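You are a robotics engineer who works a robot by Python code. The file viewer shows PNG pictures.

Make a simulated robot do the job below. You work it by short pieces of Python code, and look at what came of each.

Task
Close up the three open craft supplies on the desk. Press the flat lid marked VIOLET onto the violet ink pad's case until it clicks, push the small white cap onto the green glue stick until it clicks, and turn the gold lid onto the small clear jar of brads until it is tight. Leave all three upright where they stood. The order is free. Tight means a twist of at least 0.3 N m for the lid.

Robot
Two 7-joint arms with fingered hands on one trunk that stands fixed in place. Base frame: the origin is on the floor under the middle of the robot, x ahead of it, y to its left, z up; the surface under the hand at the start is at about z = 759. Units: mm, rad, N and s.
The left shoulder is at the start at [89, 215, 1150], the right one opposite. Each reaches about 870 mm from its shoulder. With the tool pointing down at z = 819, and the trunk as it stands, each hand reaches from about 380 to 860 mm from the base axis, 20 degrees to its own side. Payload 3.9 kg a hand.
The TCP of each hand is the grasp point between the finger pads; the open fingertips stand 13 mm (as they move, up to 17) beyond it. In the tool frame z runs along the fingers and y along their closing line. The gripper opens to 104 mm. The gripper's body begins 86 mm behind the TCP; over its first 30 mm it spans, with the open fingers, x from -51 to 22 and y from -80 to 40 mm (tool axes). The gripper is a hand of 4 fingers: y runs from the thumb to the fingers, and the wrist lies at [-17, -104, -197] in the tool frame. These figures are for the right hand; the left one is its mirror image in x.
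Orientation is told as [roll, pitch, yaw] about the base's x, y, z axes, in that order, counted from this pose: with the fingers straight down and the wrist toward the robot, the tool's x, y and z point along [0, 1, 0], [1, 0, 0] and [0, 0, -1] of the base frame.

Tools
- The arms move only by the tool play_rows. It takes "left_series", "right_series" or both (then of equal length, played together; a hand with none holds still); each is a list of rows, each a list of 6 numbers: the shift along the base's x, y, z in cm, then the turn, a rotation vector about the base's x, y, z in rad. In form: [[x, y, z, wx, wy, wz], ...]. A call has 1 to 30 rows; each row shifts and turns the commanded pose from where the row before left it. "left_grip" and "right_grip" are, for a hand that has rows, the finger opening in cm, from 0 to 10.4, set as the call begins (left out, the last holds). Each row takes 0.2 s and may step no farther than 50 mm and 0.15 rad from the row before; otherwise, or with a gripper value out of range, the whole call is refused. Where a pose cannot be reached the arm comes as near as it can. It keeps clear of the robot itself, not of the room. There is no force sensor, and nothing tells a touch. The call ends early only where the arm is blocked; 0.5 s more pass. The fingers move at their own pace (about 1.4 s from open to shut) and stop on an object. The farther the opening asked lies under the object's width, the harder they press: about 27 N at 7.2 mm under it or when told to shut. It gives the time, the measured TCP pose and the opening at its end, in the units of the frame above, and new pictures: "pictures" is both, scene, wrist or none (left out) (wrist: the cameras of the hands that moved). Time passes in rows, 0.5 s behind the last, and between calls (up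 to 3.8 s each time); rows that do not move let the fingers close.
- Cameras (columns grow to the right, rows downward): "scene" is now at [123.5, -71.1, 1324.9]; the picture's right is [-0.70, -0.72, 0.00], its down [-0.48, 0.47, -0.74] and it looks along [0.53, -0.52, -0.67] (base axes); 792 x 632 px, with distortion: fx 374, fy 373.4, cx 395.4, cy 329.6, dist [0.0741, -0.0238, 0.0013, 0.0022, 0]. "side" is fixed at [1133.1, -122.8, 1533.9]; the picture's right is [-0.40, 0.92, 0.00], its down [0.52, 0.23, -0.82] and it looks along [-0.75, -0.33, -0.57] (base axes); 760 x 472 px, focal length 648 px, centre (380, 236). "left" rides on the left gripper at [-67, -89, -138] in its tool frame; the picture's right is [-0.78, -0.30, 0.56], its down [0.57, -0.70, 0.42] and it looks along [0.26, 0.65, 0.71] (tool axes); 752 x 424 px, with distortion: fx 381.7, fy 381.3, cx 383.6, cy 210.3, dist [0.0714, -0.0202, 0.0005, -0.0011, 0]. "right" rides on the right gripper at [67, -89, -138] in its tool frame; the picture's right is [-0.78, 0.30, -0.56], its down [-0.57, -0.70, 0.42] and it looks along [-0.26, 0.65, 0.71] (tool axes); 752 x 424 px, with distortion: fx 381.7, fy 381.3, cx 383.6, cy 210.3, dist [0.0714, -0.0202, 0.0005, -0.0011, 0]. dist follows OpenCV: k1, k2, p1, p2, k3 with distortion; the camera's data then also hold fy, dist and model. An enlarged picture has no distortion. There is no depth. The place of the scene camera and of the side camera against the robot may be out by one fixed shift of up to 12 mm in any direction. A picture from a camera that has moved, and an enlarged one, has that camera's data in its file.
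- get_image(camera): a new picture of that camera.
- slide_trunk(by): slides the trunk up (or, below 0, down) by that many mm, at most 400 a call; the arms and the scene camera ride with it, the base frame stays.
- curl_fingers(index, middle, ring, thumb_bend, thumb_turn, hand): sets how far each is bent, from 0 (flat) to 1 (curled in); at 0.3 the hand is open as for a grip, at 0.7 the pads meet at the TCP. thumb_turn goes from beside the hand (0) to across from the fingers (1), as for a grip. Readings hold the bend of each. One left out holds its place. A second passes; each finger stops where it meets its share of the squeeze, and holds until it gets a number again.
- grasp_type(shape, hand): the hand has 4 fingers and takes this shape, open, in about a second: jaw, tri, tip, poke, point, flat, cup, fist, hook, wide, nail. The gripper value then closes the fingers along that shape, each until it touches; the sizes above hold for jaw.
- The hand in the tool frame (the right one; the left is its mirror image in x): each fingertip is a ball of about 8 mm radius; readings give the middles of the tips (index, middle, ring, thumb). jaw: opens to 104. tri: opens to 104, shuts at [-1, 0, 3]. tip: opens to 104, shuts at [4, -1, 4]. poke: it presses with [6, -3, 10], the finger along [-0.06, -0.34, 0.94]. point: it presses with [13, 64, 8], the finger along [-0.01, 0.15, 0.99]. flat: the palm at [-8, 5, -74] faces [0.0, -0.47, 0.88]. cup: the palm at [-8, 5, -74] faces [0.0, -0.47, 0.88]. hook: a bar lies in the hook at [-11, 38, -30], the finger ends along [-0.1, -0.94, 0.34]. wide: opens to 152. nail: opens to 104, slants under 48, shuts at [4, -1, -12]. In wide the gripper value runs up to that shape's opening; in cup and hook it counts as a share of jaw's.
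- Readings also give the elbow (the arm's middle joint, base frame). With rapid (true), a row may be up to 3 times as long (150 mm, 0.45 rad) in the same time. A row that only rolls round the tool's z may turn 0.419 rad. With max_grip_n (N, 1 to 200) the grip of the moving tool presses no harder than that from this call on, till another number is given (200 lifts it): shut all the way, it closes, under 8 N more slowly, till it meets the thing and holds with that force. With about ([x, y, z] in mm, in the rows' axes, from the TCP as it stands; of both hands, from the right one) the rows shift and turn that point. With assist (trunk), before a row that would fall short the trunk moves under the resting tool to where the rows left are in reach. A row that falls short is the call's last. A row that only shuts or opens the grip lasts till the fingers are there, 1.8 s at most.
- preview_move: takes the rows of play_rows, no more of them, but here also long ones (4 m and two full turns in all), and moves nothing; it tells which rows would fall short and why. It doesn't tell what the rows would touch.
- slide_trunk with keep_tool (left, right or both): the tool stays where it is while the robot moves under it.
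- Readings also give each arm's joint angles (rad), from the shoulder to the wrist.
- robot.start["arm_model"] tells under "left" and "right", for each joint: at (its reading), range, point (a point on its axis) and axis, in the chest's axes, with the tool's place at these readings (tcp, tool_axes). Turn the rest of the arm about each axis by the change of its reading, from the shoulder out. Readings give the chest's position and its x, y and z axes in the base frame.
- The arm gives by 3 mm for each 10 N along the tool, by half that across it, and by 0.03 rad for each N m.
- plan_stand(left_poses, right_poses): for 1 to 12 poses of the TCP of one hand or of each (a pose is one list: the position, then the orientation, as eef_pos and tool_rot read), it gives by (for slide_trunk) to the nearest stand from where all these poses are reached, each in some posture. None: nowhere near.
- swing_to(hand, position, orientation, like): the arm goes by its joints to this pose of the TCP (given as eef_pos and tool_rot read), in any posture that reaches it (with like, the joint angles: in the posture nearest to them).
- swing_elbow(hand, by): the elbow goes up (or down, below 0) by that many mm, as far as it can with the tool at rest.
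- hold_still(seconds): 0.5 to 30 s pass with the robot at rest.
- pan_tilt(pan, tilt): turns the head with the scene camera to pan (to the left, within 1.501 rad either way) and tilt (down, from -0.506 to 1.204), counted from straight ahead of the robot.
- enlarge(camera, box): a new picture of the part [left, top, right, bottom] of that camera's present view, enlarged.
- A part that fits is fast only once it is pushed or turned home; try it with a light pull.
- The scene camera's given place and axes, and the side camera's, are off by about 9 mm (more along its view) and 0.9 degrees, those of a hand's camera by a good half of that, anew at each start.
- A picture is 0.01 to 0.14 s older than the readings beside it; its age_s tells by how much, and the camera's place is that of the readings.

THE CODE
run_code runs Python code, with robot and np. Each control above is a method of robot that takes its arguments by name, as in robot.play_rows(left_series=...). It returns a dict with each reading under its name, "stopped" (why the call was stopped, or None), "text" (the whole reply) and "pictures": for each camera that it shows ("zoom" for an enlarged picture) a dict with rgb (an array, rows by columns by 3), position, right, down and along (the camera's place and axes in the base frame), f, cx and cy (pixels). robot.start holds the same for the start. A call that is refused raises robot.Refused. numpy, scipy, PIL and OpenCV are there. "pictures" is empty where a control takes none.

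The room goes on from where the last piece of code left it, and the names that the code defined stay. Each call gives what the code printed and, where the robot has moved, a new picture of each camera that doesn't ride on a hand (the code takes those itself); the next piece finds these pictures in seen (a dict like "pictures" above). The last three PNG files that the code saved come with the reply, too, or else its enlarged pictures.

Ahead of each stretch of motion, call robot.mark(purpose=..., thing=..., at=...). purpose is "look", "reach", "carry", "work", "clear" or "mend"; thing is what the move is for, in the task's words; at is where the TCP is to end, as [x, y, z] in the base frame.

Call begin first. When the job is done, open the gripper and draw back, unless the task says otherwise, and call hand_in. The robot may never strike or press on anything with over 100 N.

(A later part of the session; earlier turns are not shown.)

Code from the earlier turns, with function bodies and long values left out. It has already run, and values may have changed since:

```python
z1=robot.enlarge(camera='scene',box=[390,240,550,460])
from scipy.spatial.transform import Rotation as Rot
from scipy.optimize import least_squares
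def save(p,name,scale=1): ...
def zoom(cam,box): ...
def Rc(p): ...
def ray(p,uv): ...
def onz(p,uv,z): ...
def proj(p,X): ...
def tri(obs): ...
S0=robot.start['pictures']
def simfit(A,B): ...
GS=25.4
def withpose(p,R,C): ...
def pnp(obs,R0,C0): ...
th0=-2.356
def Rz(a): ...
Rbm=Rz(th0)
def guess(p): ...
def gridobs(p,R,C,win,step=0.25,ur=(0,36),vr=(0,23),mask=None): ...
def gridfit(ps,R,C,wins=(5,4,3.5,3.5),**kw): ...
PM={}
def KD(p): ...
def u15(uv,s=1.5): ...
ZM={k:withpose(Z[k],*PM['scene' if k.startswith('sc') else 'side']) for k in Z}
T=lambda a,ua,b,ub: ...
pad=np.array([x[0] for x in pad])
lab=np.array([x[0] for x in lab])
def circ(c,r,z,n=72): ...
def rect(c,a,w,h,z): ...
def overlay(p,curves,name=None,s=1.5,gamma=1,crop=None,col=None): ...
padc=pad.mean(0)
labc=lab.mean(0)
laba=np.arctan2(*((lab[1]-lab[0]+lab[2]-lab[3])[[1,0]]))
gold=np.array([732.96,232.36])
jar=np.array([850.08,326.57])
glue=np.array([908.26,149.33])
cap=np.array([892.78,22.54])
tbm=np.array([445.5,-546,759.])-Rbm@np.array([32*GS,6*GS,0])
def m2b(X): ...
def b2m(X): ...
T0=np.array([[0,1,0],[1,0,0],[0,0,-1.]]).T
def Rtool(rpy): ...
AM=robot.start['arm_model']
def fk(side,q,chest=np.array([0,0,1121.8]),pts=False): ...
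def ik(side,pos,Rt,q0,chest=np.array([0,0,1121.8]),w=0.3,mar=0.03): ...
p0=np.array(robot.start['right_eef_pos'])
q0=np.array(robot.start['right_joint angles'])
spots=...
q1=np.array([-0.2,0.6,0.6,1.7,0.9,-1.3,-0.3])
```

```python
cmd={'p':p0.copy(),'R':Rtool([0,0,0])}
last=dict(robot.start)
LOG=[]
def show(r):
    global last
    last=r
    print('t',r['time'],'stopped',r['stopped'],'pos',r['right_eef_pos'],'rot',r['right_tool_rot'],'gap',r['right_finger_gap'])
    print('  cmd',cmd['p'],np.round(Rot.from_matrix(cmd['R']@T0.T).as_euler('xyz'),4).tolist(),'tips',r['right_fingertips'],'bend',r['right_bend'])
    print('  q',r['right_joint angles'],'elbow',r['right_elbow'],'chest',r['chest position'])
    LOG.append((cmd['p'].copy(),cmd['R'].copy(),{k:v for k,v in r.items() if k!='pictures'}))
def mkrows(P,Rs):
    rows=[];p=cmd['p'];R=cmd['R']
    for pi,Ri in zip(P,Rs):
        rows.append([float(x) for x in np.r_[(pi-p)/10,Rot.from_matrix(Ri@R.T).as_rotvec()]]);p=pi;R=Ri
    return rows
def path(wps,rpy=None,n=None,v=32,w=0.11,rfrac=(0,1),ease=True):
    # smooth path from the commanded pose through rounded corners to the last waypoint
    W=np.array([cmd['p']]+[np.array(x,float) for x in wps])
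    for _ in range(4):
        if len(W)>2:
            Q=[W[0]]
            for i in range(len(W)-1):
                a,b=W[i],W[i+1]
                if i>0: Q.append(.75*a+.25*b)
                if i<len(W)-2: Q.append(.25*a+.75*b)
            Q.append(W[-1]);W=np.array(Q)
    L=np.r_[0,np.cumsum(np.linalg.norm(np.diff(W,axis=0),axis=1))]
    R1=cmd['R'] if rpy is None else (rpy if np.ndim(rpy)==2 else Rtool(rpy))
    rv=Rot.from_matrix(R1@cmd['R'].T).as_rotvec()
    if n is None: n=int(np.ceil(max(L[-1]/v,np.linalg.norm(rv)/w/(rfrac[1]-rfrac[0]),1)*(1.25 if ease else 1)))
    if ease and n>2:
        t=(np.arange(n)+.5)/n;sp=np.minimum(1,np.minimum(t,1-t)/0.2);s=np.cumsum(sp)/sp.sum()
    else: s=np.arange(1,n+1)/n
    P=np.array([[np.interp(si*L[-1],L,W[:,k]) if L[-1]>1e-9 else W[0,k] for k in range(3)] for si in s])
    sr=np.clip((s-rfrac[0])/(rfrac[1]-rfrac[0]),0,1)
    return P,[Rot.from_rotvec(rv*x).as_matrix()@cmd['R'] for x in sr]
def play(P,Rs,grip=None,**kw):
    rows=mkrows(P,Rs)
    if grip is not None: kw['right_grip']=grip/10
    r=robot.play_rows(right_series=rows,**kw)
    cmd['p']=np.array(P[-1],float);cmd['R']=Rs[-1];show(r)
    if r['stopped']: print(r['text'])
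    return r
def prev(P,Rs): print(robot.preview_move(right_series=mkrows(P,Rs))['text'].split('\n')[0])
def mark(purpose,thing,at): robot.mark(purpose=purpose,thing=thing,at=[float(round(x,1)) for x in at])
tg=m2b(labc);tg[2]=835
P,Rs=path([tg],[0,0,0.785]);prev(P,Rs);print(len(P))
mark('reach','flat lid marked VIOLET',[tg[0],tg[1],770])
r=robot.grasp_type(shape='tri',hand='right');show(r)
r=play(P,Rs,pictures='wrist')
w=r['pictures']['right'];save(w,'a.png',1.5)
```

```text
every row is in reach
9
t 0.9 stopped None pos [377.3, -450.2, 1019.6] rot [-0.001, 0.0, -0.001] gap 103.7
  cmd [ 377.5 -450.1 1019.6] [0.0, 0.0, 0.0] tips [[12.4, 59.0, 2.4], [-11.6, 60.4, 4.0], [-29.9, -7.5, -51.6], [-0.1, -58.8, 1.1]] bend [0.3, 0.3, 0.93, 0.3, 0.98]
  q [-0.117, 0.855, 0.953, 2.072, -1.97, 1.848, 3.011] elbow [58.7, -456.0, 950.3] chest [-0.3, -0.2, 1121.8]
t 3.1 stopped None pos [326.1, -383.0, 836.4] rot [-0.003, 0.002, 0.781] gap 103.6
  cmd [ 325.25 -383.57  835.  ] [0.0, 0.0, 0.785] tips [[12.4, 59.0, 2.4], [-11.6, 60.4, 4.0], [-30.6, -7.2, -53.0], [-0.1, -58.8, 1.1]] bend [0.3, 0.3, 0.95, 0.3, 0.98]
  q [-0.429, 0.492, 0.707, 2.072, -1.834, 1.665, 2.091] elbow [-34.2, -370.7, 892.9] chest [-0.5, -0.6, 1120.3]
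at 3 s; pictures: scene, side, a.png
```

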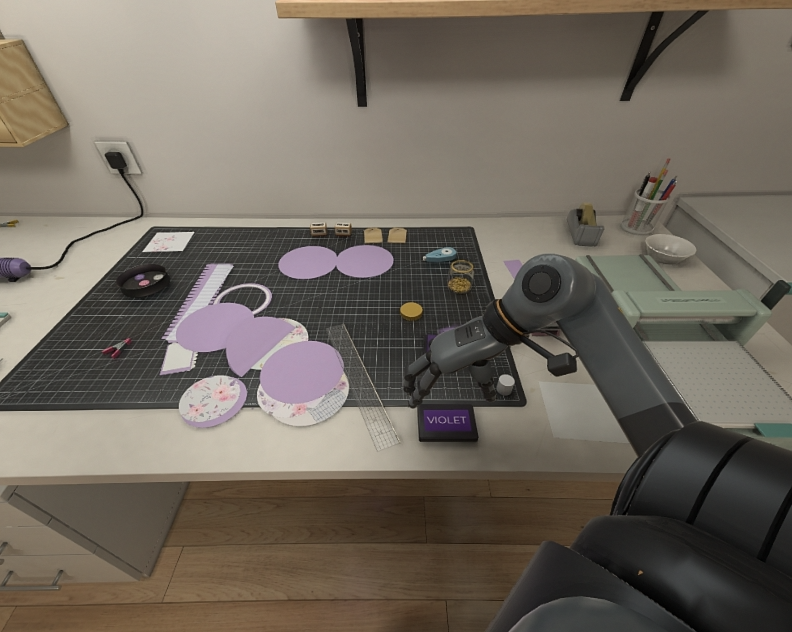

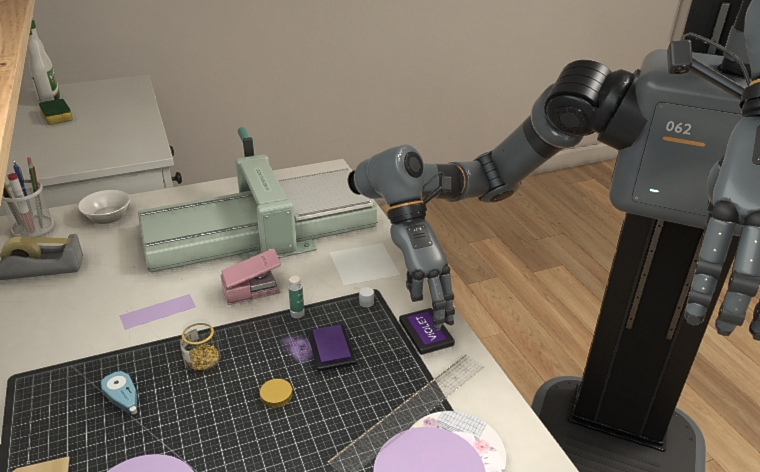

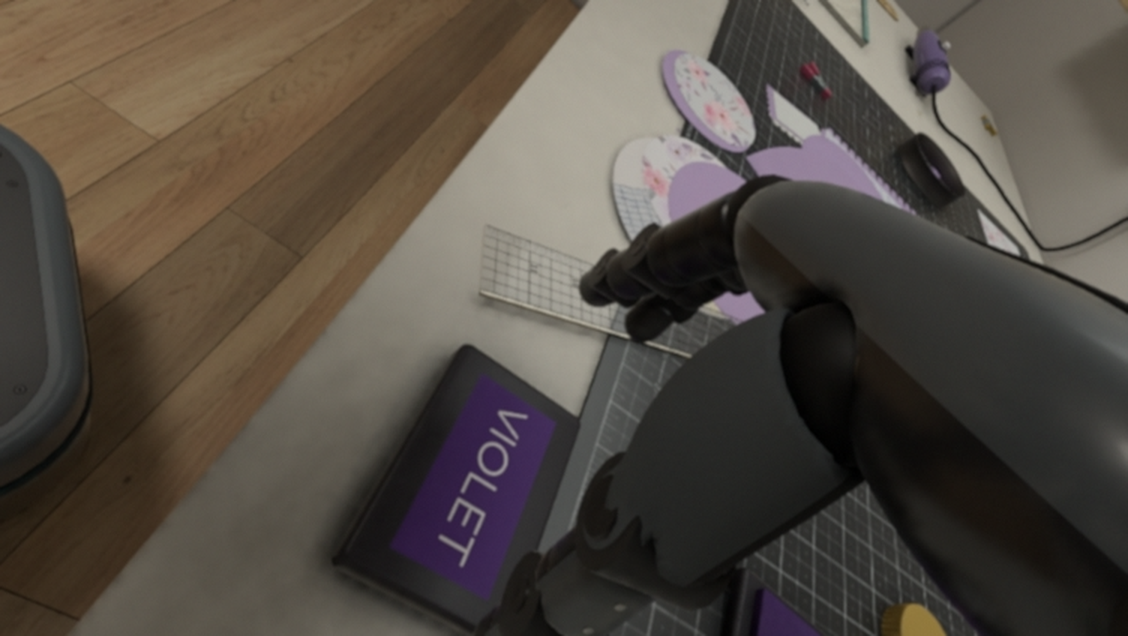

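```python
def tool(r): return np.array(r['right_eef_pos']),Rtool(r['right_tool_rot'])
def fitscene():
    ps=[zoom('scene',[250,220,420,420]),zoom('scene',[392,245,540,410]),zoom('scene',[0,220,260,420])]
    R,C,e=gridfit(ps,*PM['scene']);PM['scene']=(R,C);return C,e
def zm(cam,box): return withpose(zoom(cam,box),*PM[cam])
print(fitscene())
HE=[(tool(robot.start),PM['right0'])]
# nominal camera in tool frame
pt,Rt=tool(robot.start);Rct0=Rc(S0['right'])@Rt;Cct0=Rt.T@(S0['right']['position']-pt);print(Cct0)
Rct,Cct=Rct0.copy(),Cct0.copy()
def wguess(r):
    pt,Rt=tool(r);return Rct@Rt.T@Rbm,b2m(pt+Rt@Cct)
PM['right']=wguess(r)
wz=[zoom('right',[200,200,480,424]),zoom('right',[440,280,680,424]),zoom('right',[400,0,700,200])]
overlay(withpose(wz[0],*PM['right']),[lab[[0,1,2,3,0]]],'a.png')
def tipsM(r):
    pt,Rt=tool(r);return b2m(pt+np.array(r['right_fingertips'])@Rt.T)
def ballcurves(p,Xs,rad=8):
    out=[]
    for X in Xs:
        d=X-p['position'];d/=np.linalg.norm(d);a=np.cross(d,[0,0,1]);a/=np.linalg.norm(a);b=np.cross(d,a)
        t=np.linspace(0,2*np.pi,40);out.append(X+rad*(np.outer(np.cos(t),a)+np.outer(np.sin(t),b)))
    return out
a=zm('scene',[395,335,515,445]);b=zm('side',[380,265,480,355])
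overlay(a,ballcurves(a,tipsM(r)),'b.png',gamma=.6);overlay(b,ballcurves(b,tipsM(r)),'c.png',s=2,gamma=.6)
```

```text
(array([ 700.94, -395.87,  546.87]), (5452, 0.020402406813773248))
[  66.27  -88.37 -138.27]
at 3 s; pictures: a.png, b.png, c.png
```

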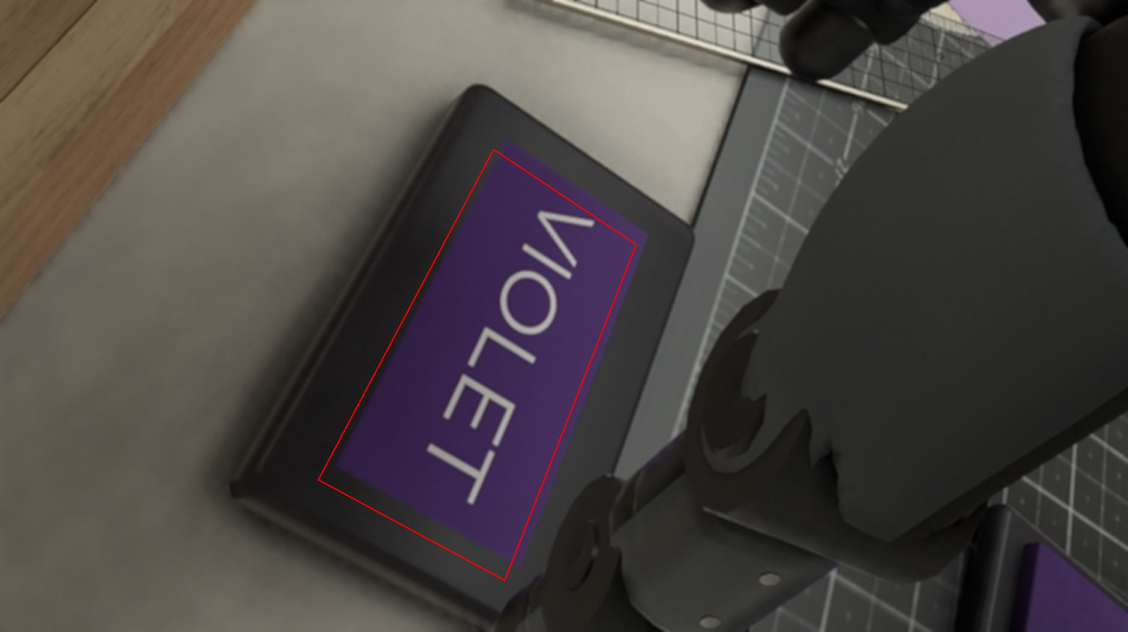

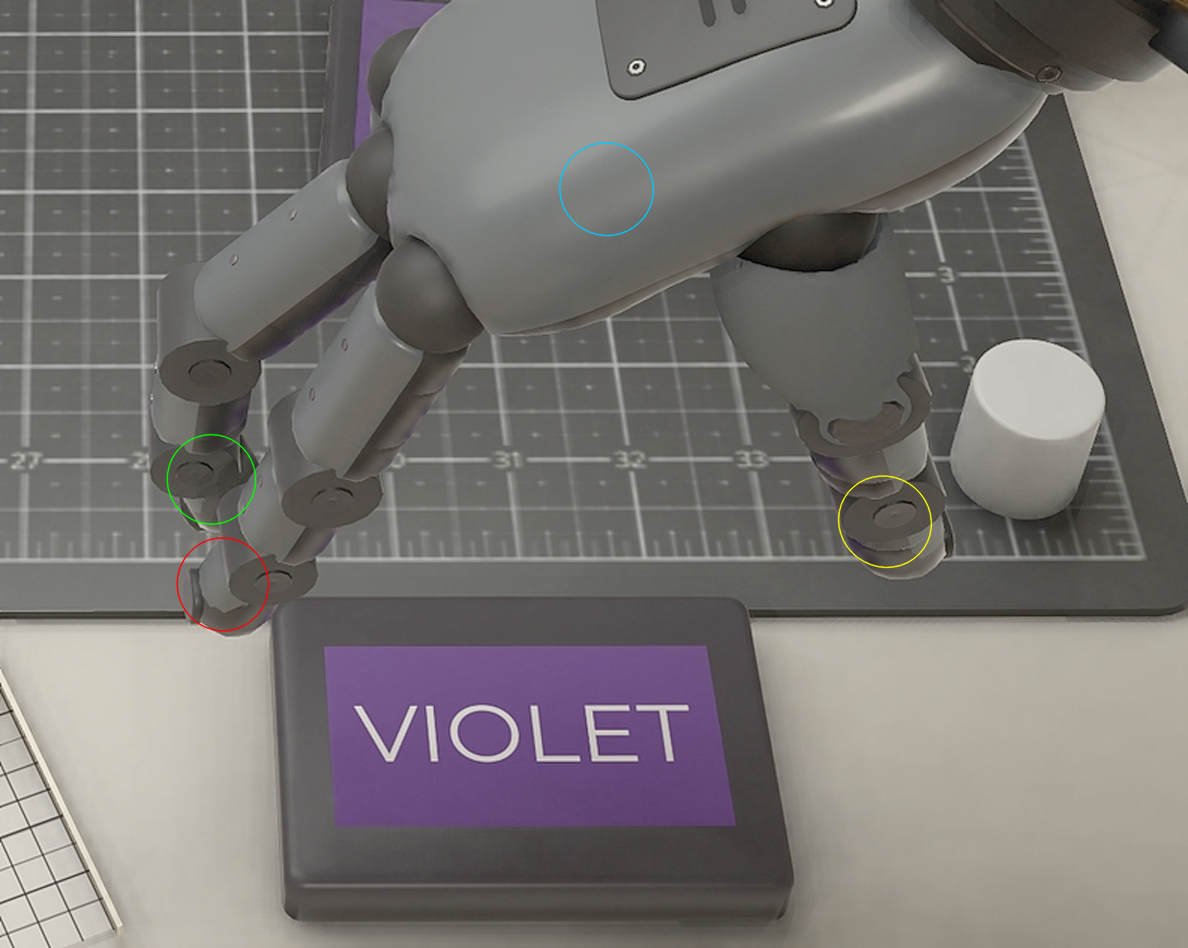

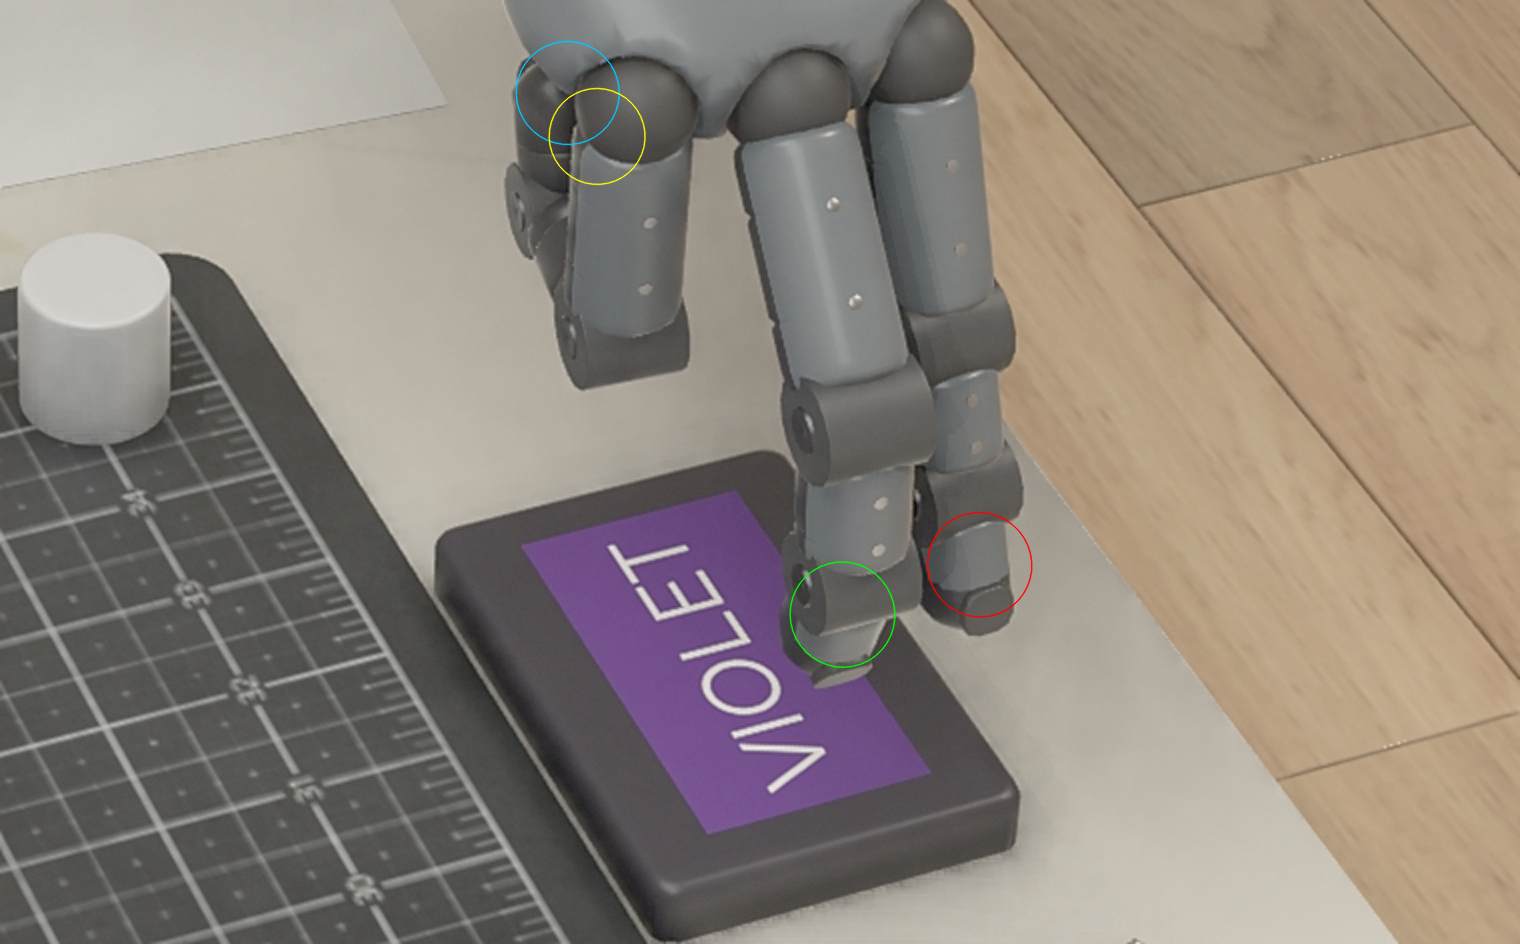

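```python
obs=[(wz[0],lab[0],u15((505,143))),(wz[0],lab[3],u15((648,236))),(wz[0],lab[1],u15((336,465))),(wz[0],lab[2],u15((517,567))),(wz[0],pad[3]*0+pad[0],u15((1029,543)))]
R,C,e=pnp(obs,*wguess(r));print(e,C,wguess(r)[1])
R,C,e=gridfit(wz,R,C);print(e,C)
print([proj(withpose(p,R,C),X)[0]-uv for p,X,uv in obs])
HE.append((tool(r),(R,C)));PM['right']=(R,C)
EXTRA=[]
def handeye(verbose=True):
    global Rct,Cct,Rbm,tbm
    c0=np.array([32*GS,6*GS,0])
    def un(x):
        Rb=Rz(th0+x[0])@Rot.from_rotvec([x[10],x[11],0]).as_matrix();tb=np.array([445.5,-546,759.])+x[1:4]-Rb@c0
        return Rb,tb,Rot.from_rotvec(x[4:7]).as_matrix()@Rct0,Cct0+x[7:10]
    def f(x,det=False):
        Rb,tb,Rc_,Cc=un(x);res=[]
        for i,((pt,Rt),(R,C)) in enumerate(HE):
            # tool pose in base from the camera
            Rtb=Rb@R.T@Rc_;ptb=Rb@C+tb-Rtb@Cc
            res.append(np.r_[(ptb-pt)/(0.6 if i else 1.2),Rot.from_matrix(Rtb@Rt.T).as_rotvec()/0.002])
        if det: return np.array(res)
        ex=[g(Rb,tb,Rc_,Cc) for g in EXTRA]
        return np.concatenate(res+ex+[x[4:7]/0.01,x[7:10]/4,x[3:4]/2.,x[10:12]/0.001])
    s=least_squares(f,np.zeros(12),x_scale=[.01,1,1,1,.01,.01,.01,1,1,1,.01,.01])
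    Rbm,tbm,Rct,Cct=un(s.x)
    if verbose:
        print('yaw',np.degrees(th0+s.x[0]),'mat pt',m2b(c0),'cam rot',np.degrees(s.x[4:7]),'cam off',s.x[7:10]);print(f(s.x,True))
handeye()
wt=zoom('right',[360,150,480,250]);wtt=withpose(wt,Rct,Cct)
overlay(wtt,ballcurves(wtt,np.array(r['right_fingertips'])[:2]),'a.png',gamma=.5)
overlay(a,ballcurves(a,tipsM(r)),'b.png',gamma=.6);overlay(b,ballcurves(b,tipsM(r)),'c.png',s=2,gamma=.6)
```

```text
0.8316635363730844 [ 873.08 -120.03  214.23] [ 869.71 -114.37  215.64]
(723, 0.03720203181242415) [ 874.3  -116.59  212.56]
[array([ 0.91, -2.81]), array([-0.74, -0.86]), array([-0.69, -0.75]), array([ 1.45, -0.76]), array([ 6.53, -1.4 ])]
yaw -135.2860294126916 mat pt [ 444.96 -544.26  759.51] cam rot [-0.11 -0.5   0.07] cam off [ 3.97 -2.05  2.04]
[[ 0.28  0.33  0.9   0.3   0.37  0.04]
 [-0.14 -0.17 -0.53  0.03 -0.76 -0.1 ]]
at 3 s; pictures: a.png, b.png, c.png
```

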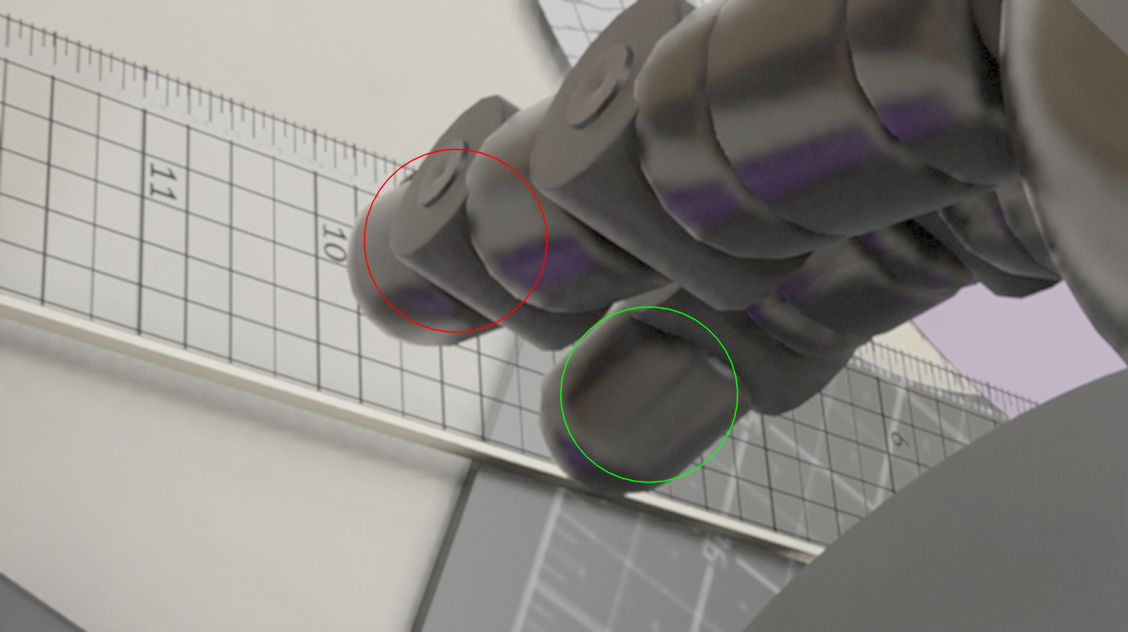

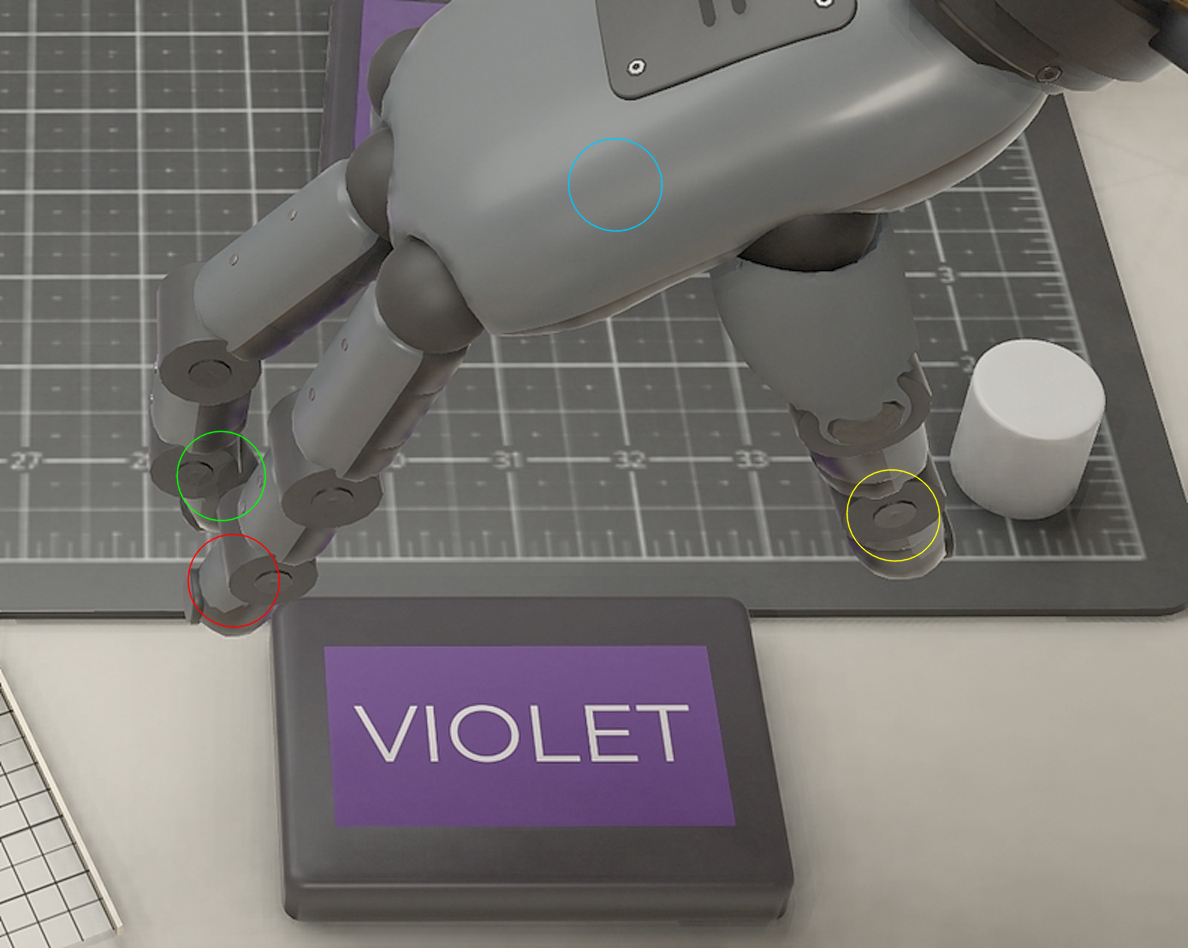

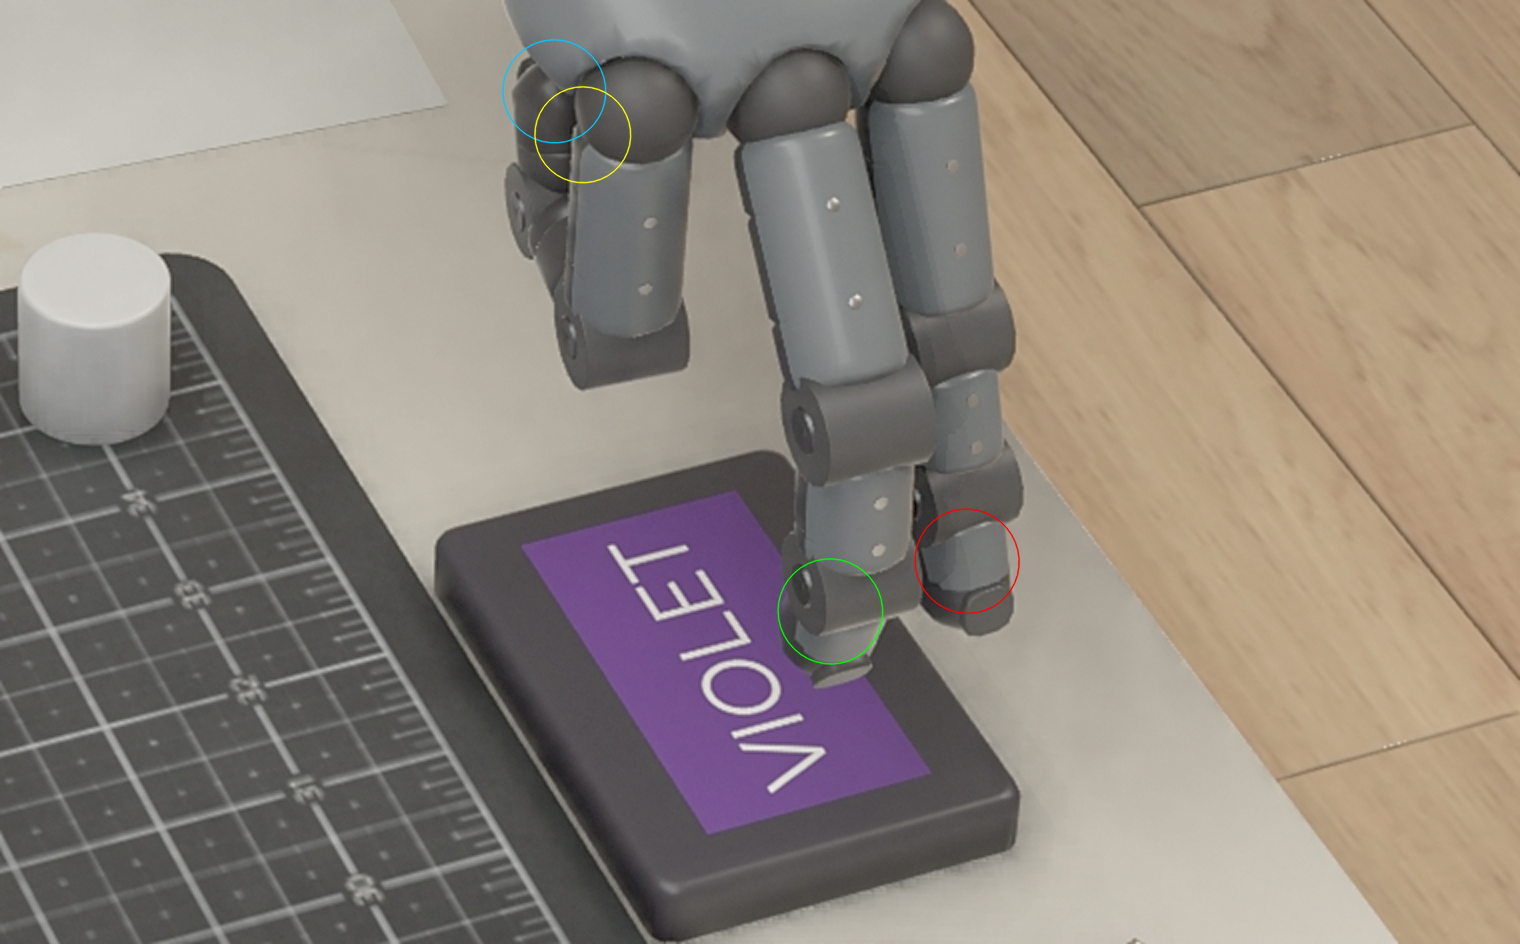

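```python
print('desk',tri([(withpose(z1['pictures']['zoom'],*PMs0) if False else withpose(z1['pictures']['zoom'],Rc(ZM['sc_a']),ZM['sc_a']['position']),(592,406.5)),(ZM['si_b'],u15((651,103)))]))
lidB=m2b(labc);print(lidB)
yawL=float(np.arctan2(Rbm[1,0],Rbm[0,0])+laba+np.pi);print(yawL)
tg=np.array([lidB[0]-0.4,lidB[1]-0.3,770.8])
mark('reach','flat lid marked VIOLET',tg)
P,Rs=path([tg],[0,-0.02,yawL+0.003],n=6,rfrac=(0,.6))
r=play(P,Rs,pictures='wrist')
def wristfit(r,boxes,add=False,**kw):
    ps=[zoom('right',b) for b in boxes];R0,C0=wguess(r)
    R,C,e=gridfit(ps,R0,C0,**kw);print('wrist',e,'dC',C-C0,'dR',np.degrees(Rot.from_matrix(R@R0.T).as_rotvec()))
    PM['right']=(R,C)
    if add: HE.append((tool(r),(R,C)))
    return ps
print(fitscene())
a=zm('scene',[395,365,515,460]);b=zm('side',[380,275,480,365])
overlay(a,ballcurves(a,tipsM(r)),'b.png',gamma=.6);overlay(b,ballcurves(b,tipsM(r)),'c.png',s=2,gamma=.6)
overlay(withpose(r['pictures']['right'],*wguess(r)),[lab[[0,1,2,3,0]]],'a.png',gamma=.6)
print(tipsM(r))
```

```text
desk (array([960.77,  43.33,  -2.82]), [0.3497525118170138, 0.34975251181702743])
[ 325.56 -381.2   768.63]
0.7792913316517813
t 4.8 stopped None pos [323.7, -381.3, 769.7] rot [-0.003, -0.019, 0.782] gap 103.6
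  cmd [ 325.16 -381.5   770.8 ] [0.0, -0.02, 0.7823] tips [[12.4, 59.0, 2.4], [-11.6, 60.4, 4.0], [-30.6, -7.2, -53.0], [-0.1, -58.8, 1.1]] bend [0.3, 0.3, 0.95, 0.3, 0.98]
  q [-0.482, 0.407, 0.621, 1.984, -1.895, 1.539, 1.941] elbow [-50.8, -345.1, 882.7] chest [-0.4, -0.6, 1120.3]
(array([ 700.77, -395.96,  546.88]), (5460, 0.02035858684382085))
[[725.3  -61.21   8.87]
 [723.84 -37.2    7.37]
 [792.49 -18.27  63.12]
 [843.09 -48.52   7.95]]
at 5 s; pictures: scene, side, b.png, c.png, a.png
```

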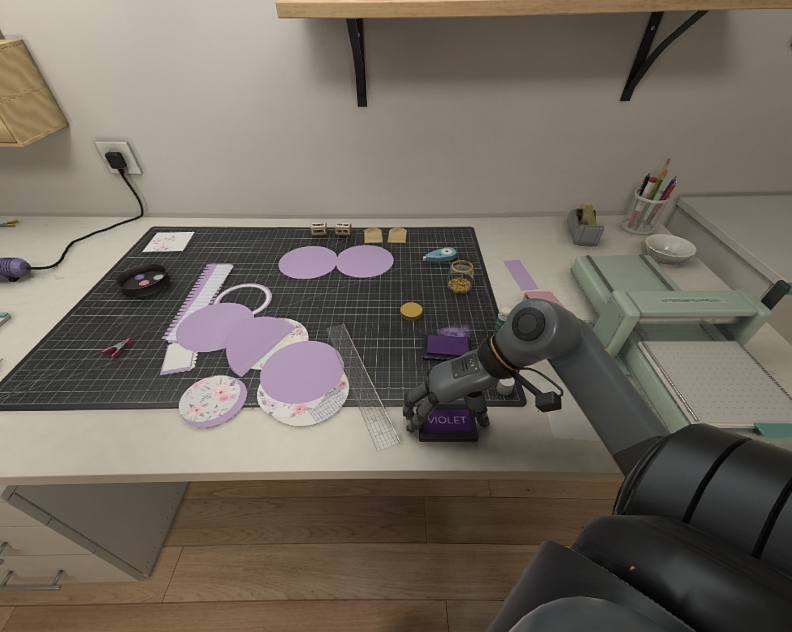

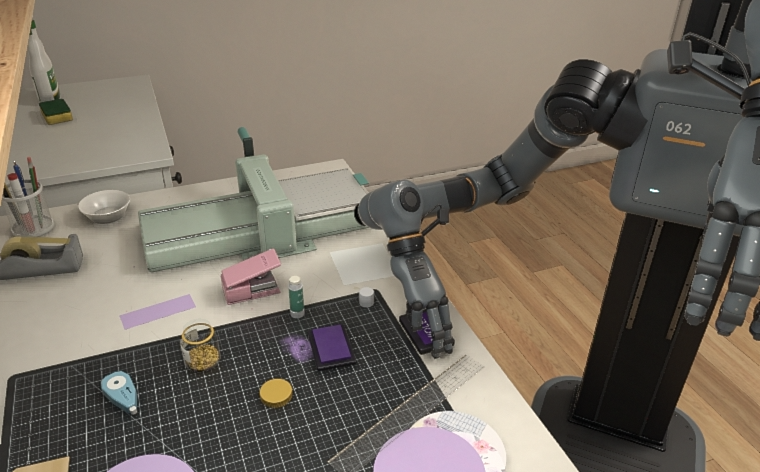

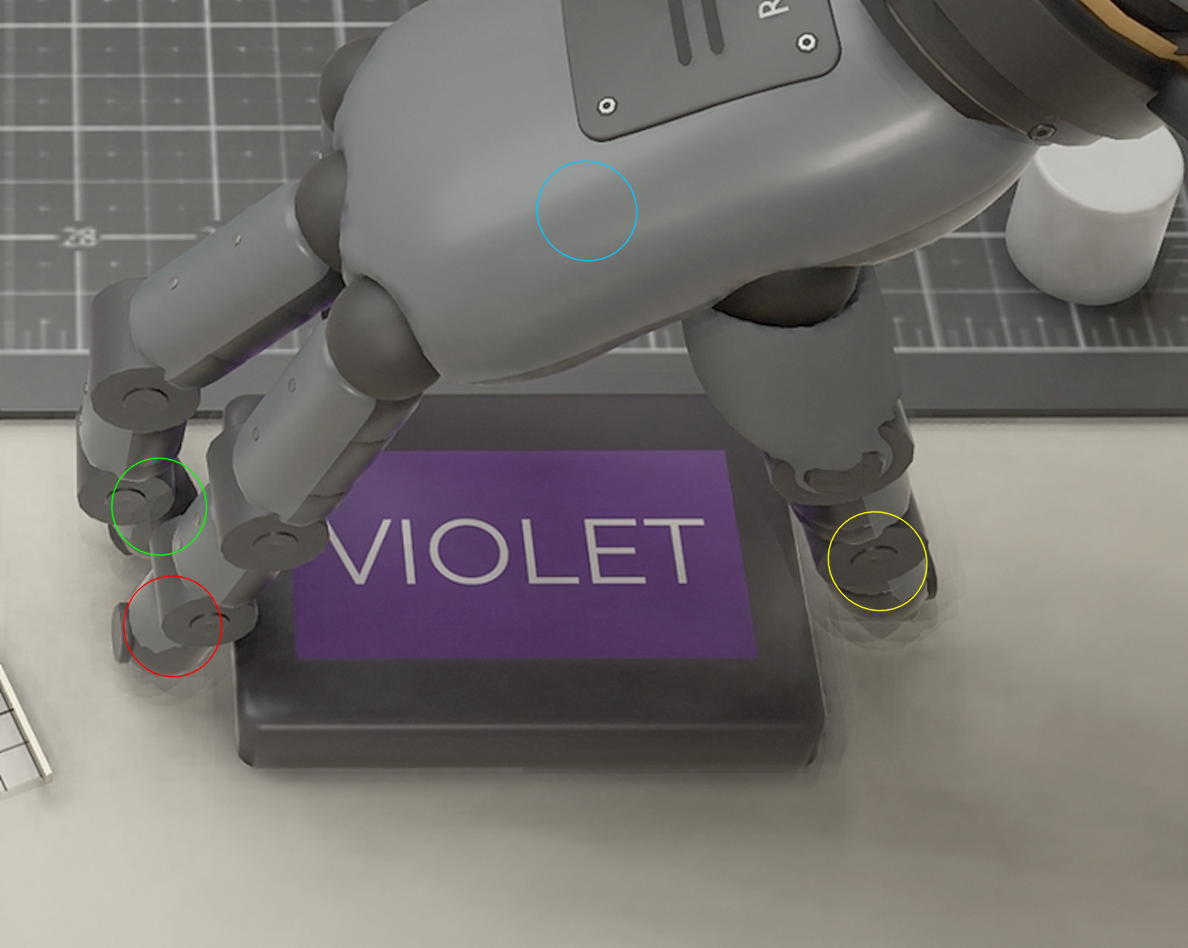

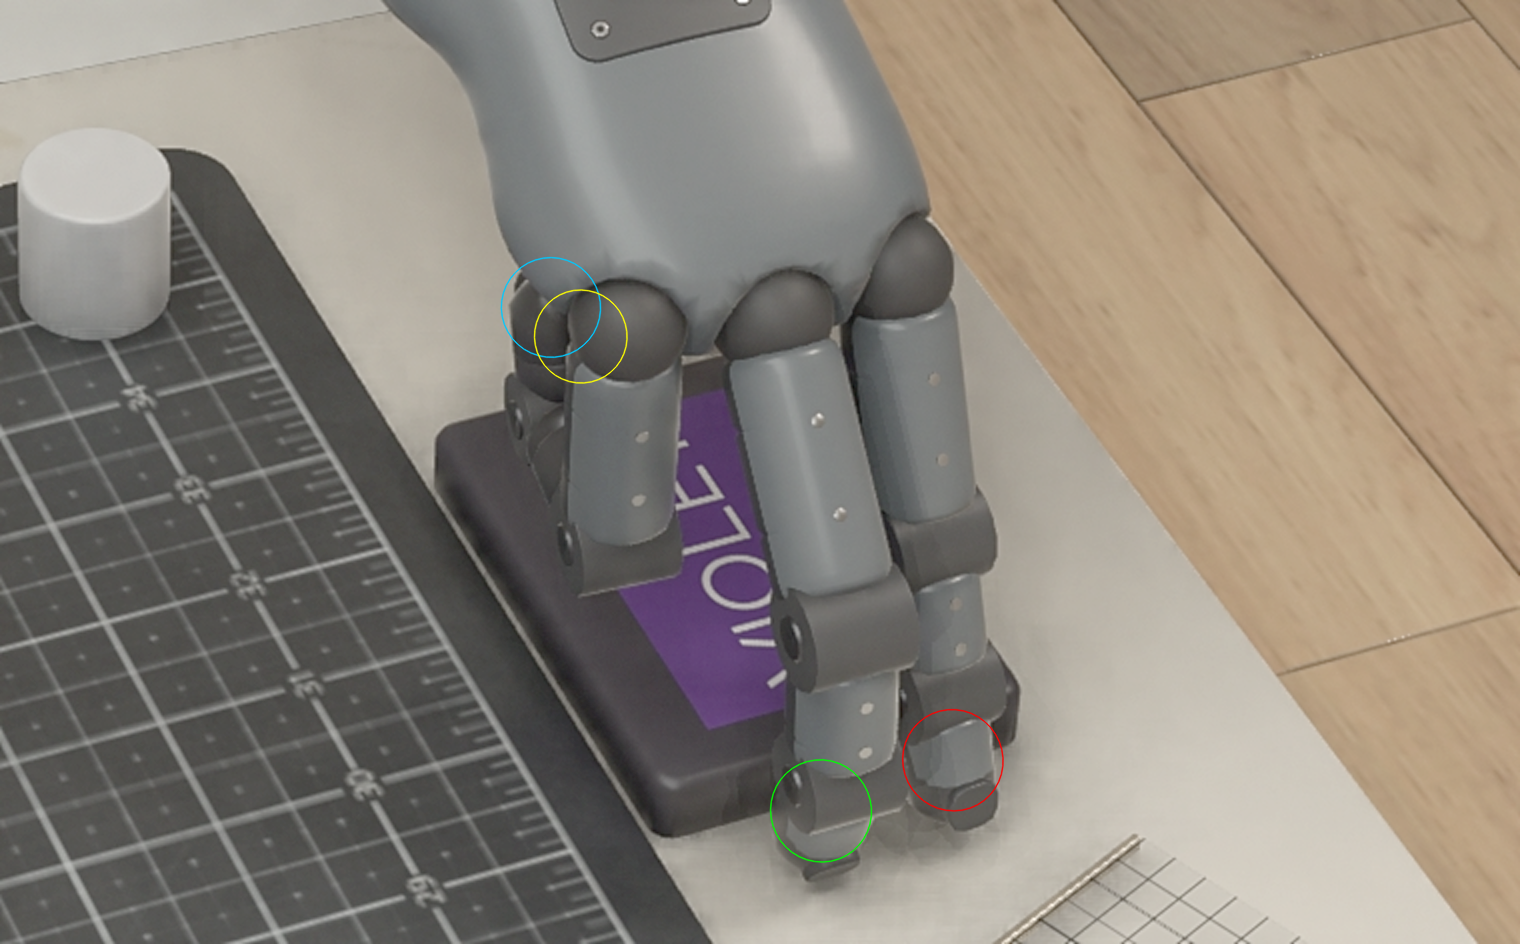

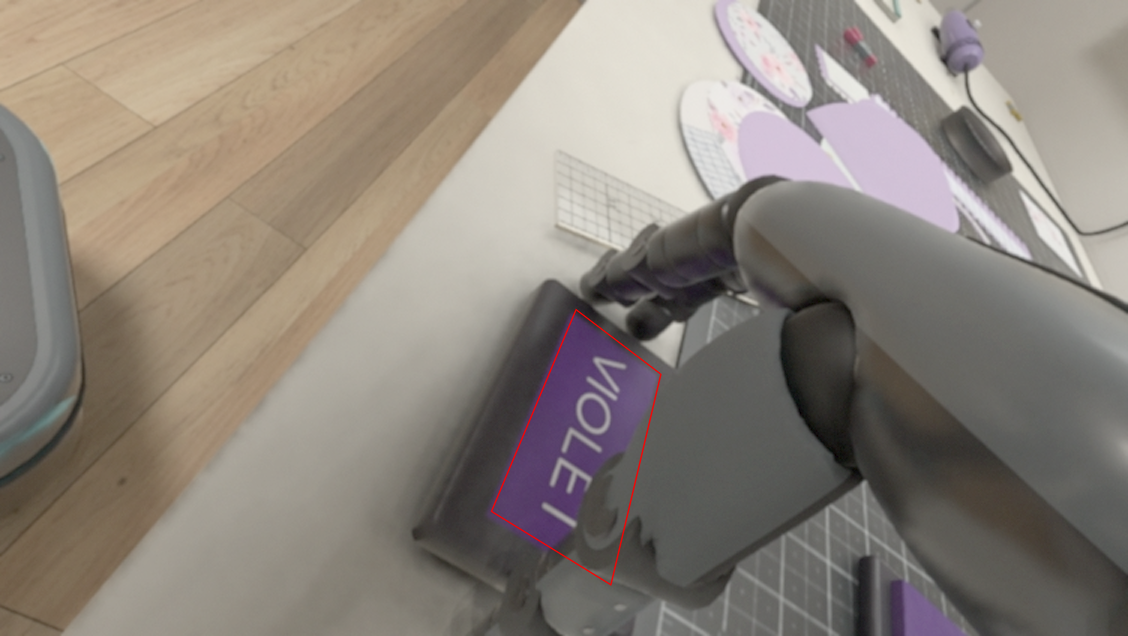

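```python
wz=wristfit(r,[[440,280,680,424],[400,0,700,260]])
tg=cmd['p']+[1.0,-0.3,-1.0]
P,Rs=path([tg],n=1)
r=play(P,Rs)
r=play([tg],[cmd['R']],grip=84,max_grip_n=18,pictures='wrist')
a=zm('scene',[395,365,515,460]);b=zm('side',[380,275,480,365])
overlay(a,ballcurves(a,tipsM(r))+[lab[[0,1,2,3,0]]],'b.png',gamma=.6);overlay(b,ballcurves(b,tipsM(r)),'c.png',s=2,gamma=.6)
overlay(withpose(r['pictures']['right'],*wguess(r)),[lab[[0,1,2,3,0]]],'a.png',gamma=.6)
print(tipsM(r))
```

```text
wrist (227, 0.047290467910422365) dC [-1.13  0.46  1.72] dR [ 0.07  0.03 -0.16]
t 5.1 stopped None pos [325.4, -380.9, 771.5] rot [-0.003, -0.019, 0.782] gap 103.6
  cmd [ 326.16 -381.8   769.8 ] [0.0, -0.02, 0.7823] tips [[12.4, 59.0, 2.4], [-11.6, 60.4, 4.0], [-30.6, -7.2, -53.0], [-0.1, -58.8, 1.1]] bend [0.3, 0.3, 0.95, 0.3, 0.98]
  q [-0.478, 0.408, 0.618, 1.981, -1.895, 1.539, 1.943] elbow [-50.3, -346.9, 884.5] chest [-0.5, -0.5, 1120.3]
t 6.0 stopped None pos [325.2, -380.9, 771.9] rot [-0.003, -0.019, 0.782] gap 93.8
  cmd [ 326.16 -381.8   769.8 ] [0.0, -0.02, 0.7823] tips [[12.2, 54.1, 3.5], [-11.1, 54.0, 3.6], [-30.6, -7.2, -53.0], [-0.5, -56.2, 2.8]] bend [0.34, 0.35, 0.95, 0.12, 0.98]
  q [-0.478, 0.408, 0.62, 1.981, -1.895, 1.539, 1.943] elbow [-50.3, -346.9, 884.5] chest [-0.5, -0.5, 1120.3]
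[[728.83 -60.22   9.87]
 [728.9  -36.92   9.85]
 [791.14 -17.5   65.32]
 [839.11 -47.35   8.5 ]]
at 6 s; pictures: scene, side, b.png, c.png, a.png
```

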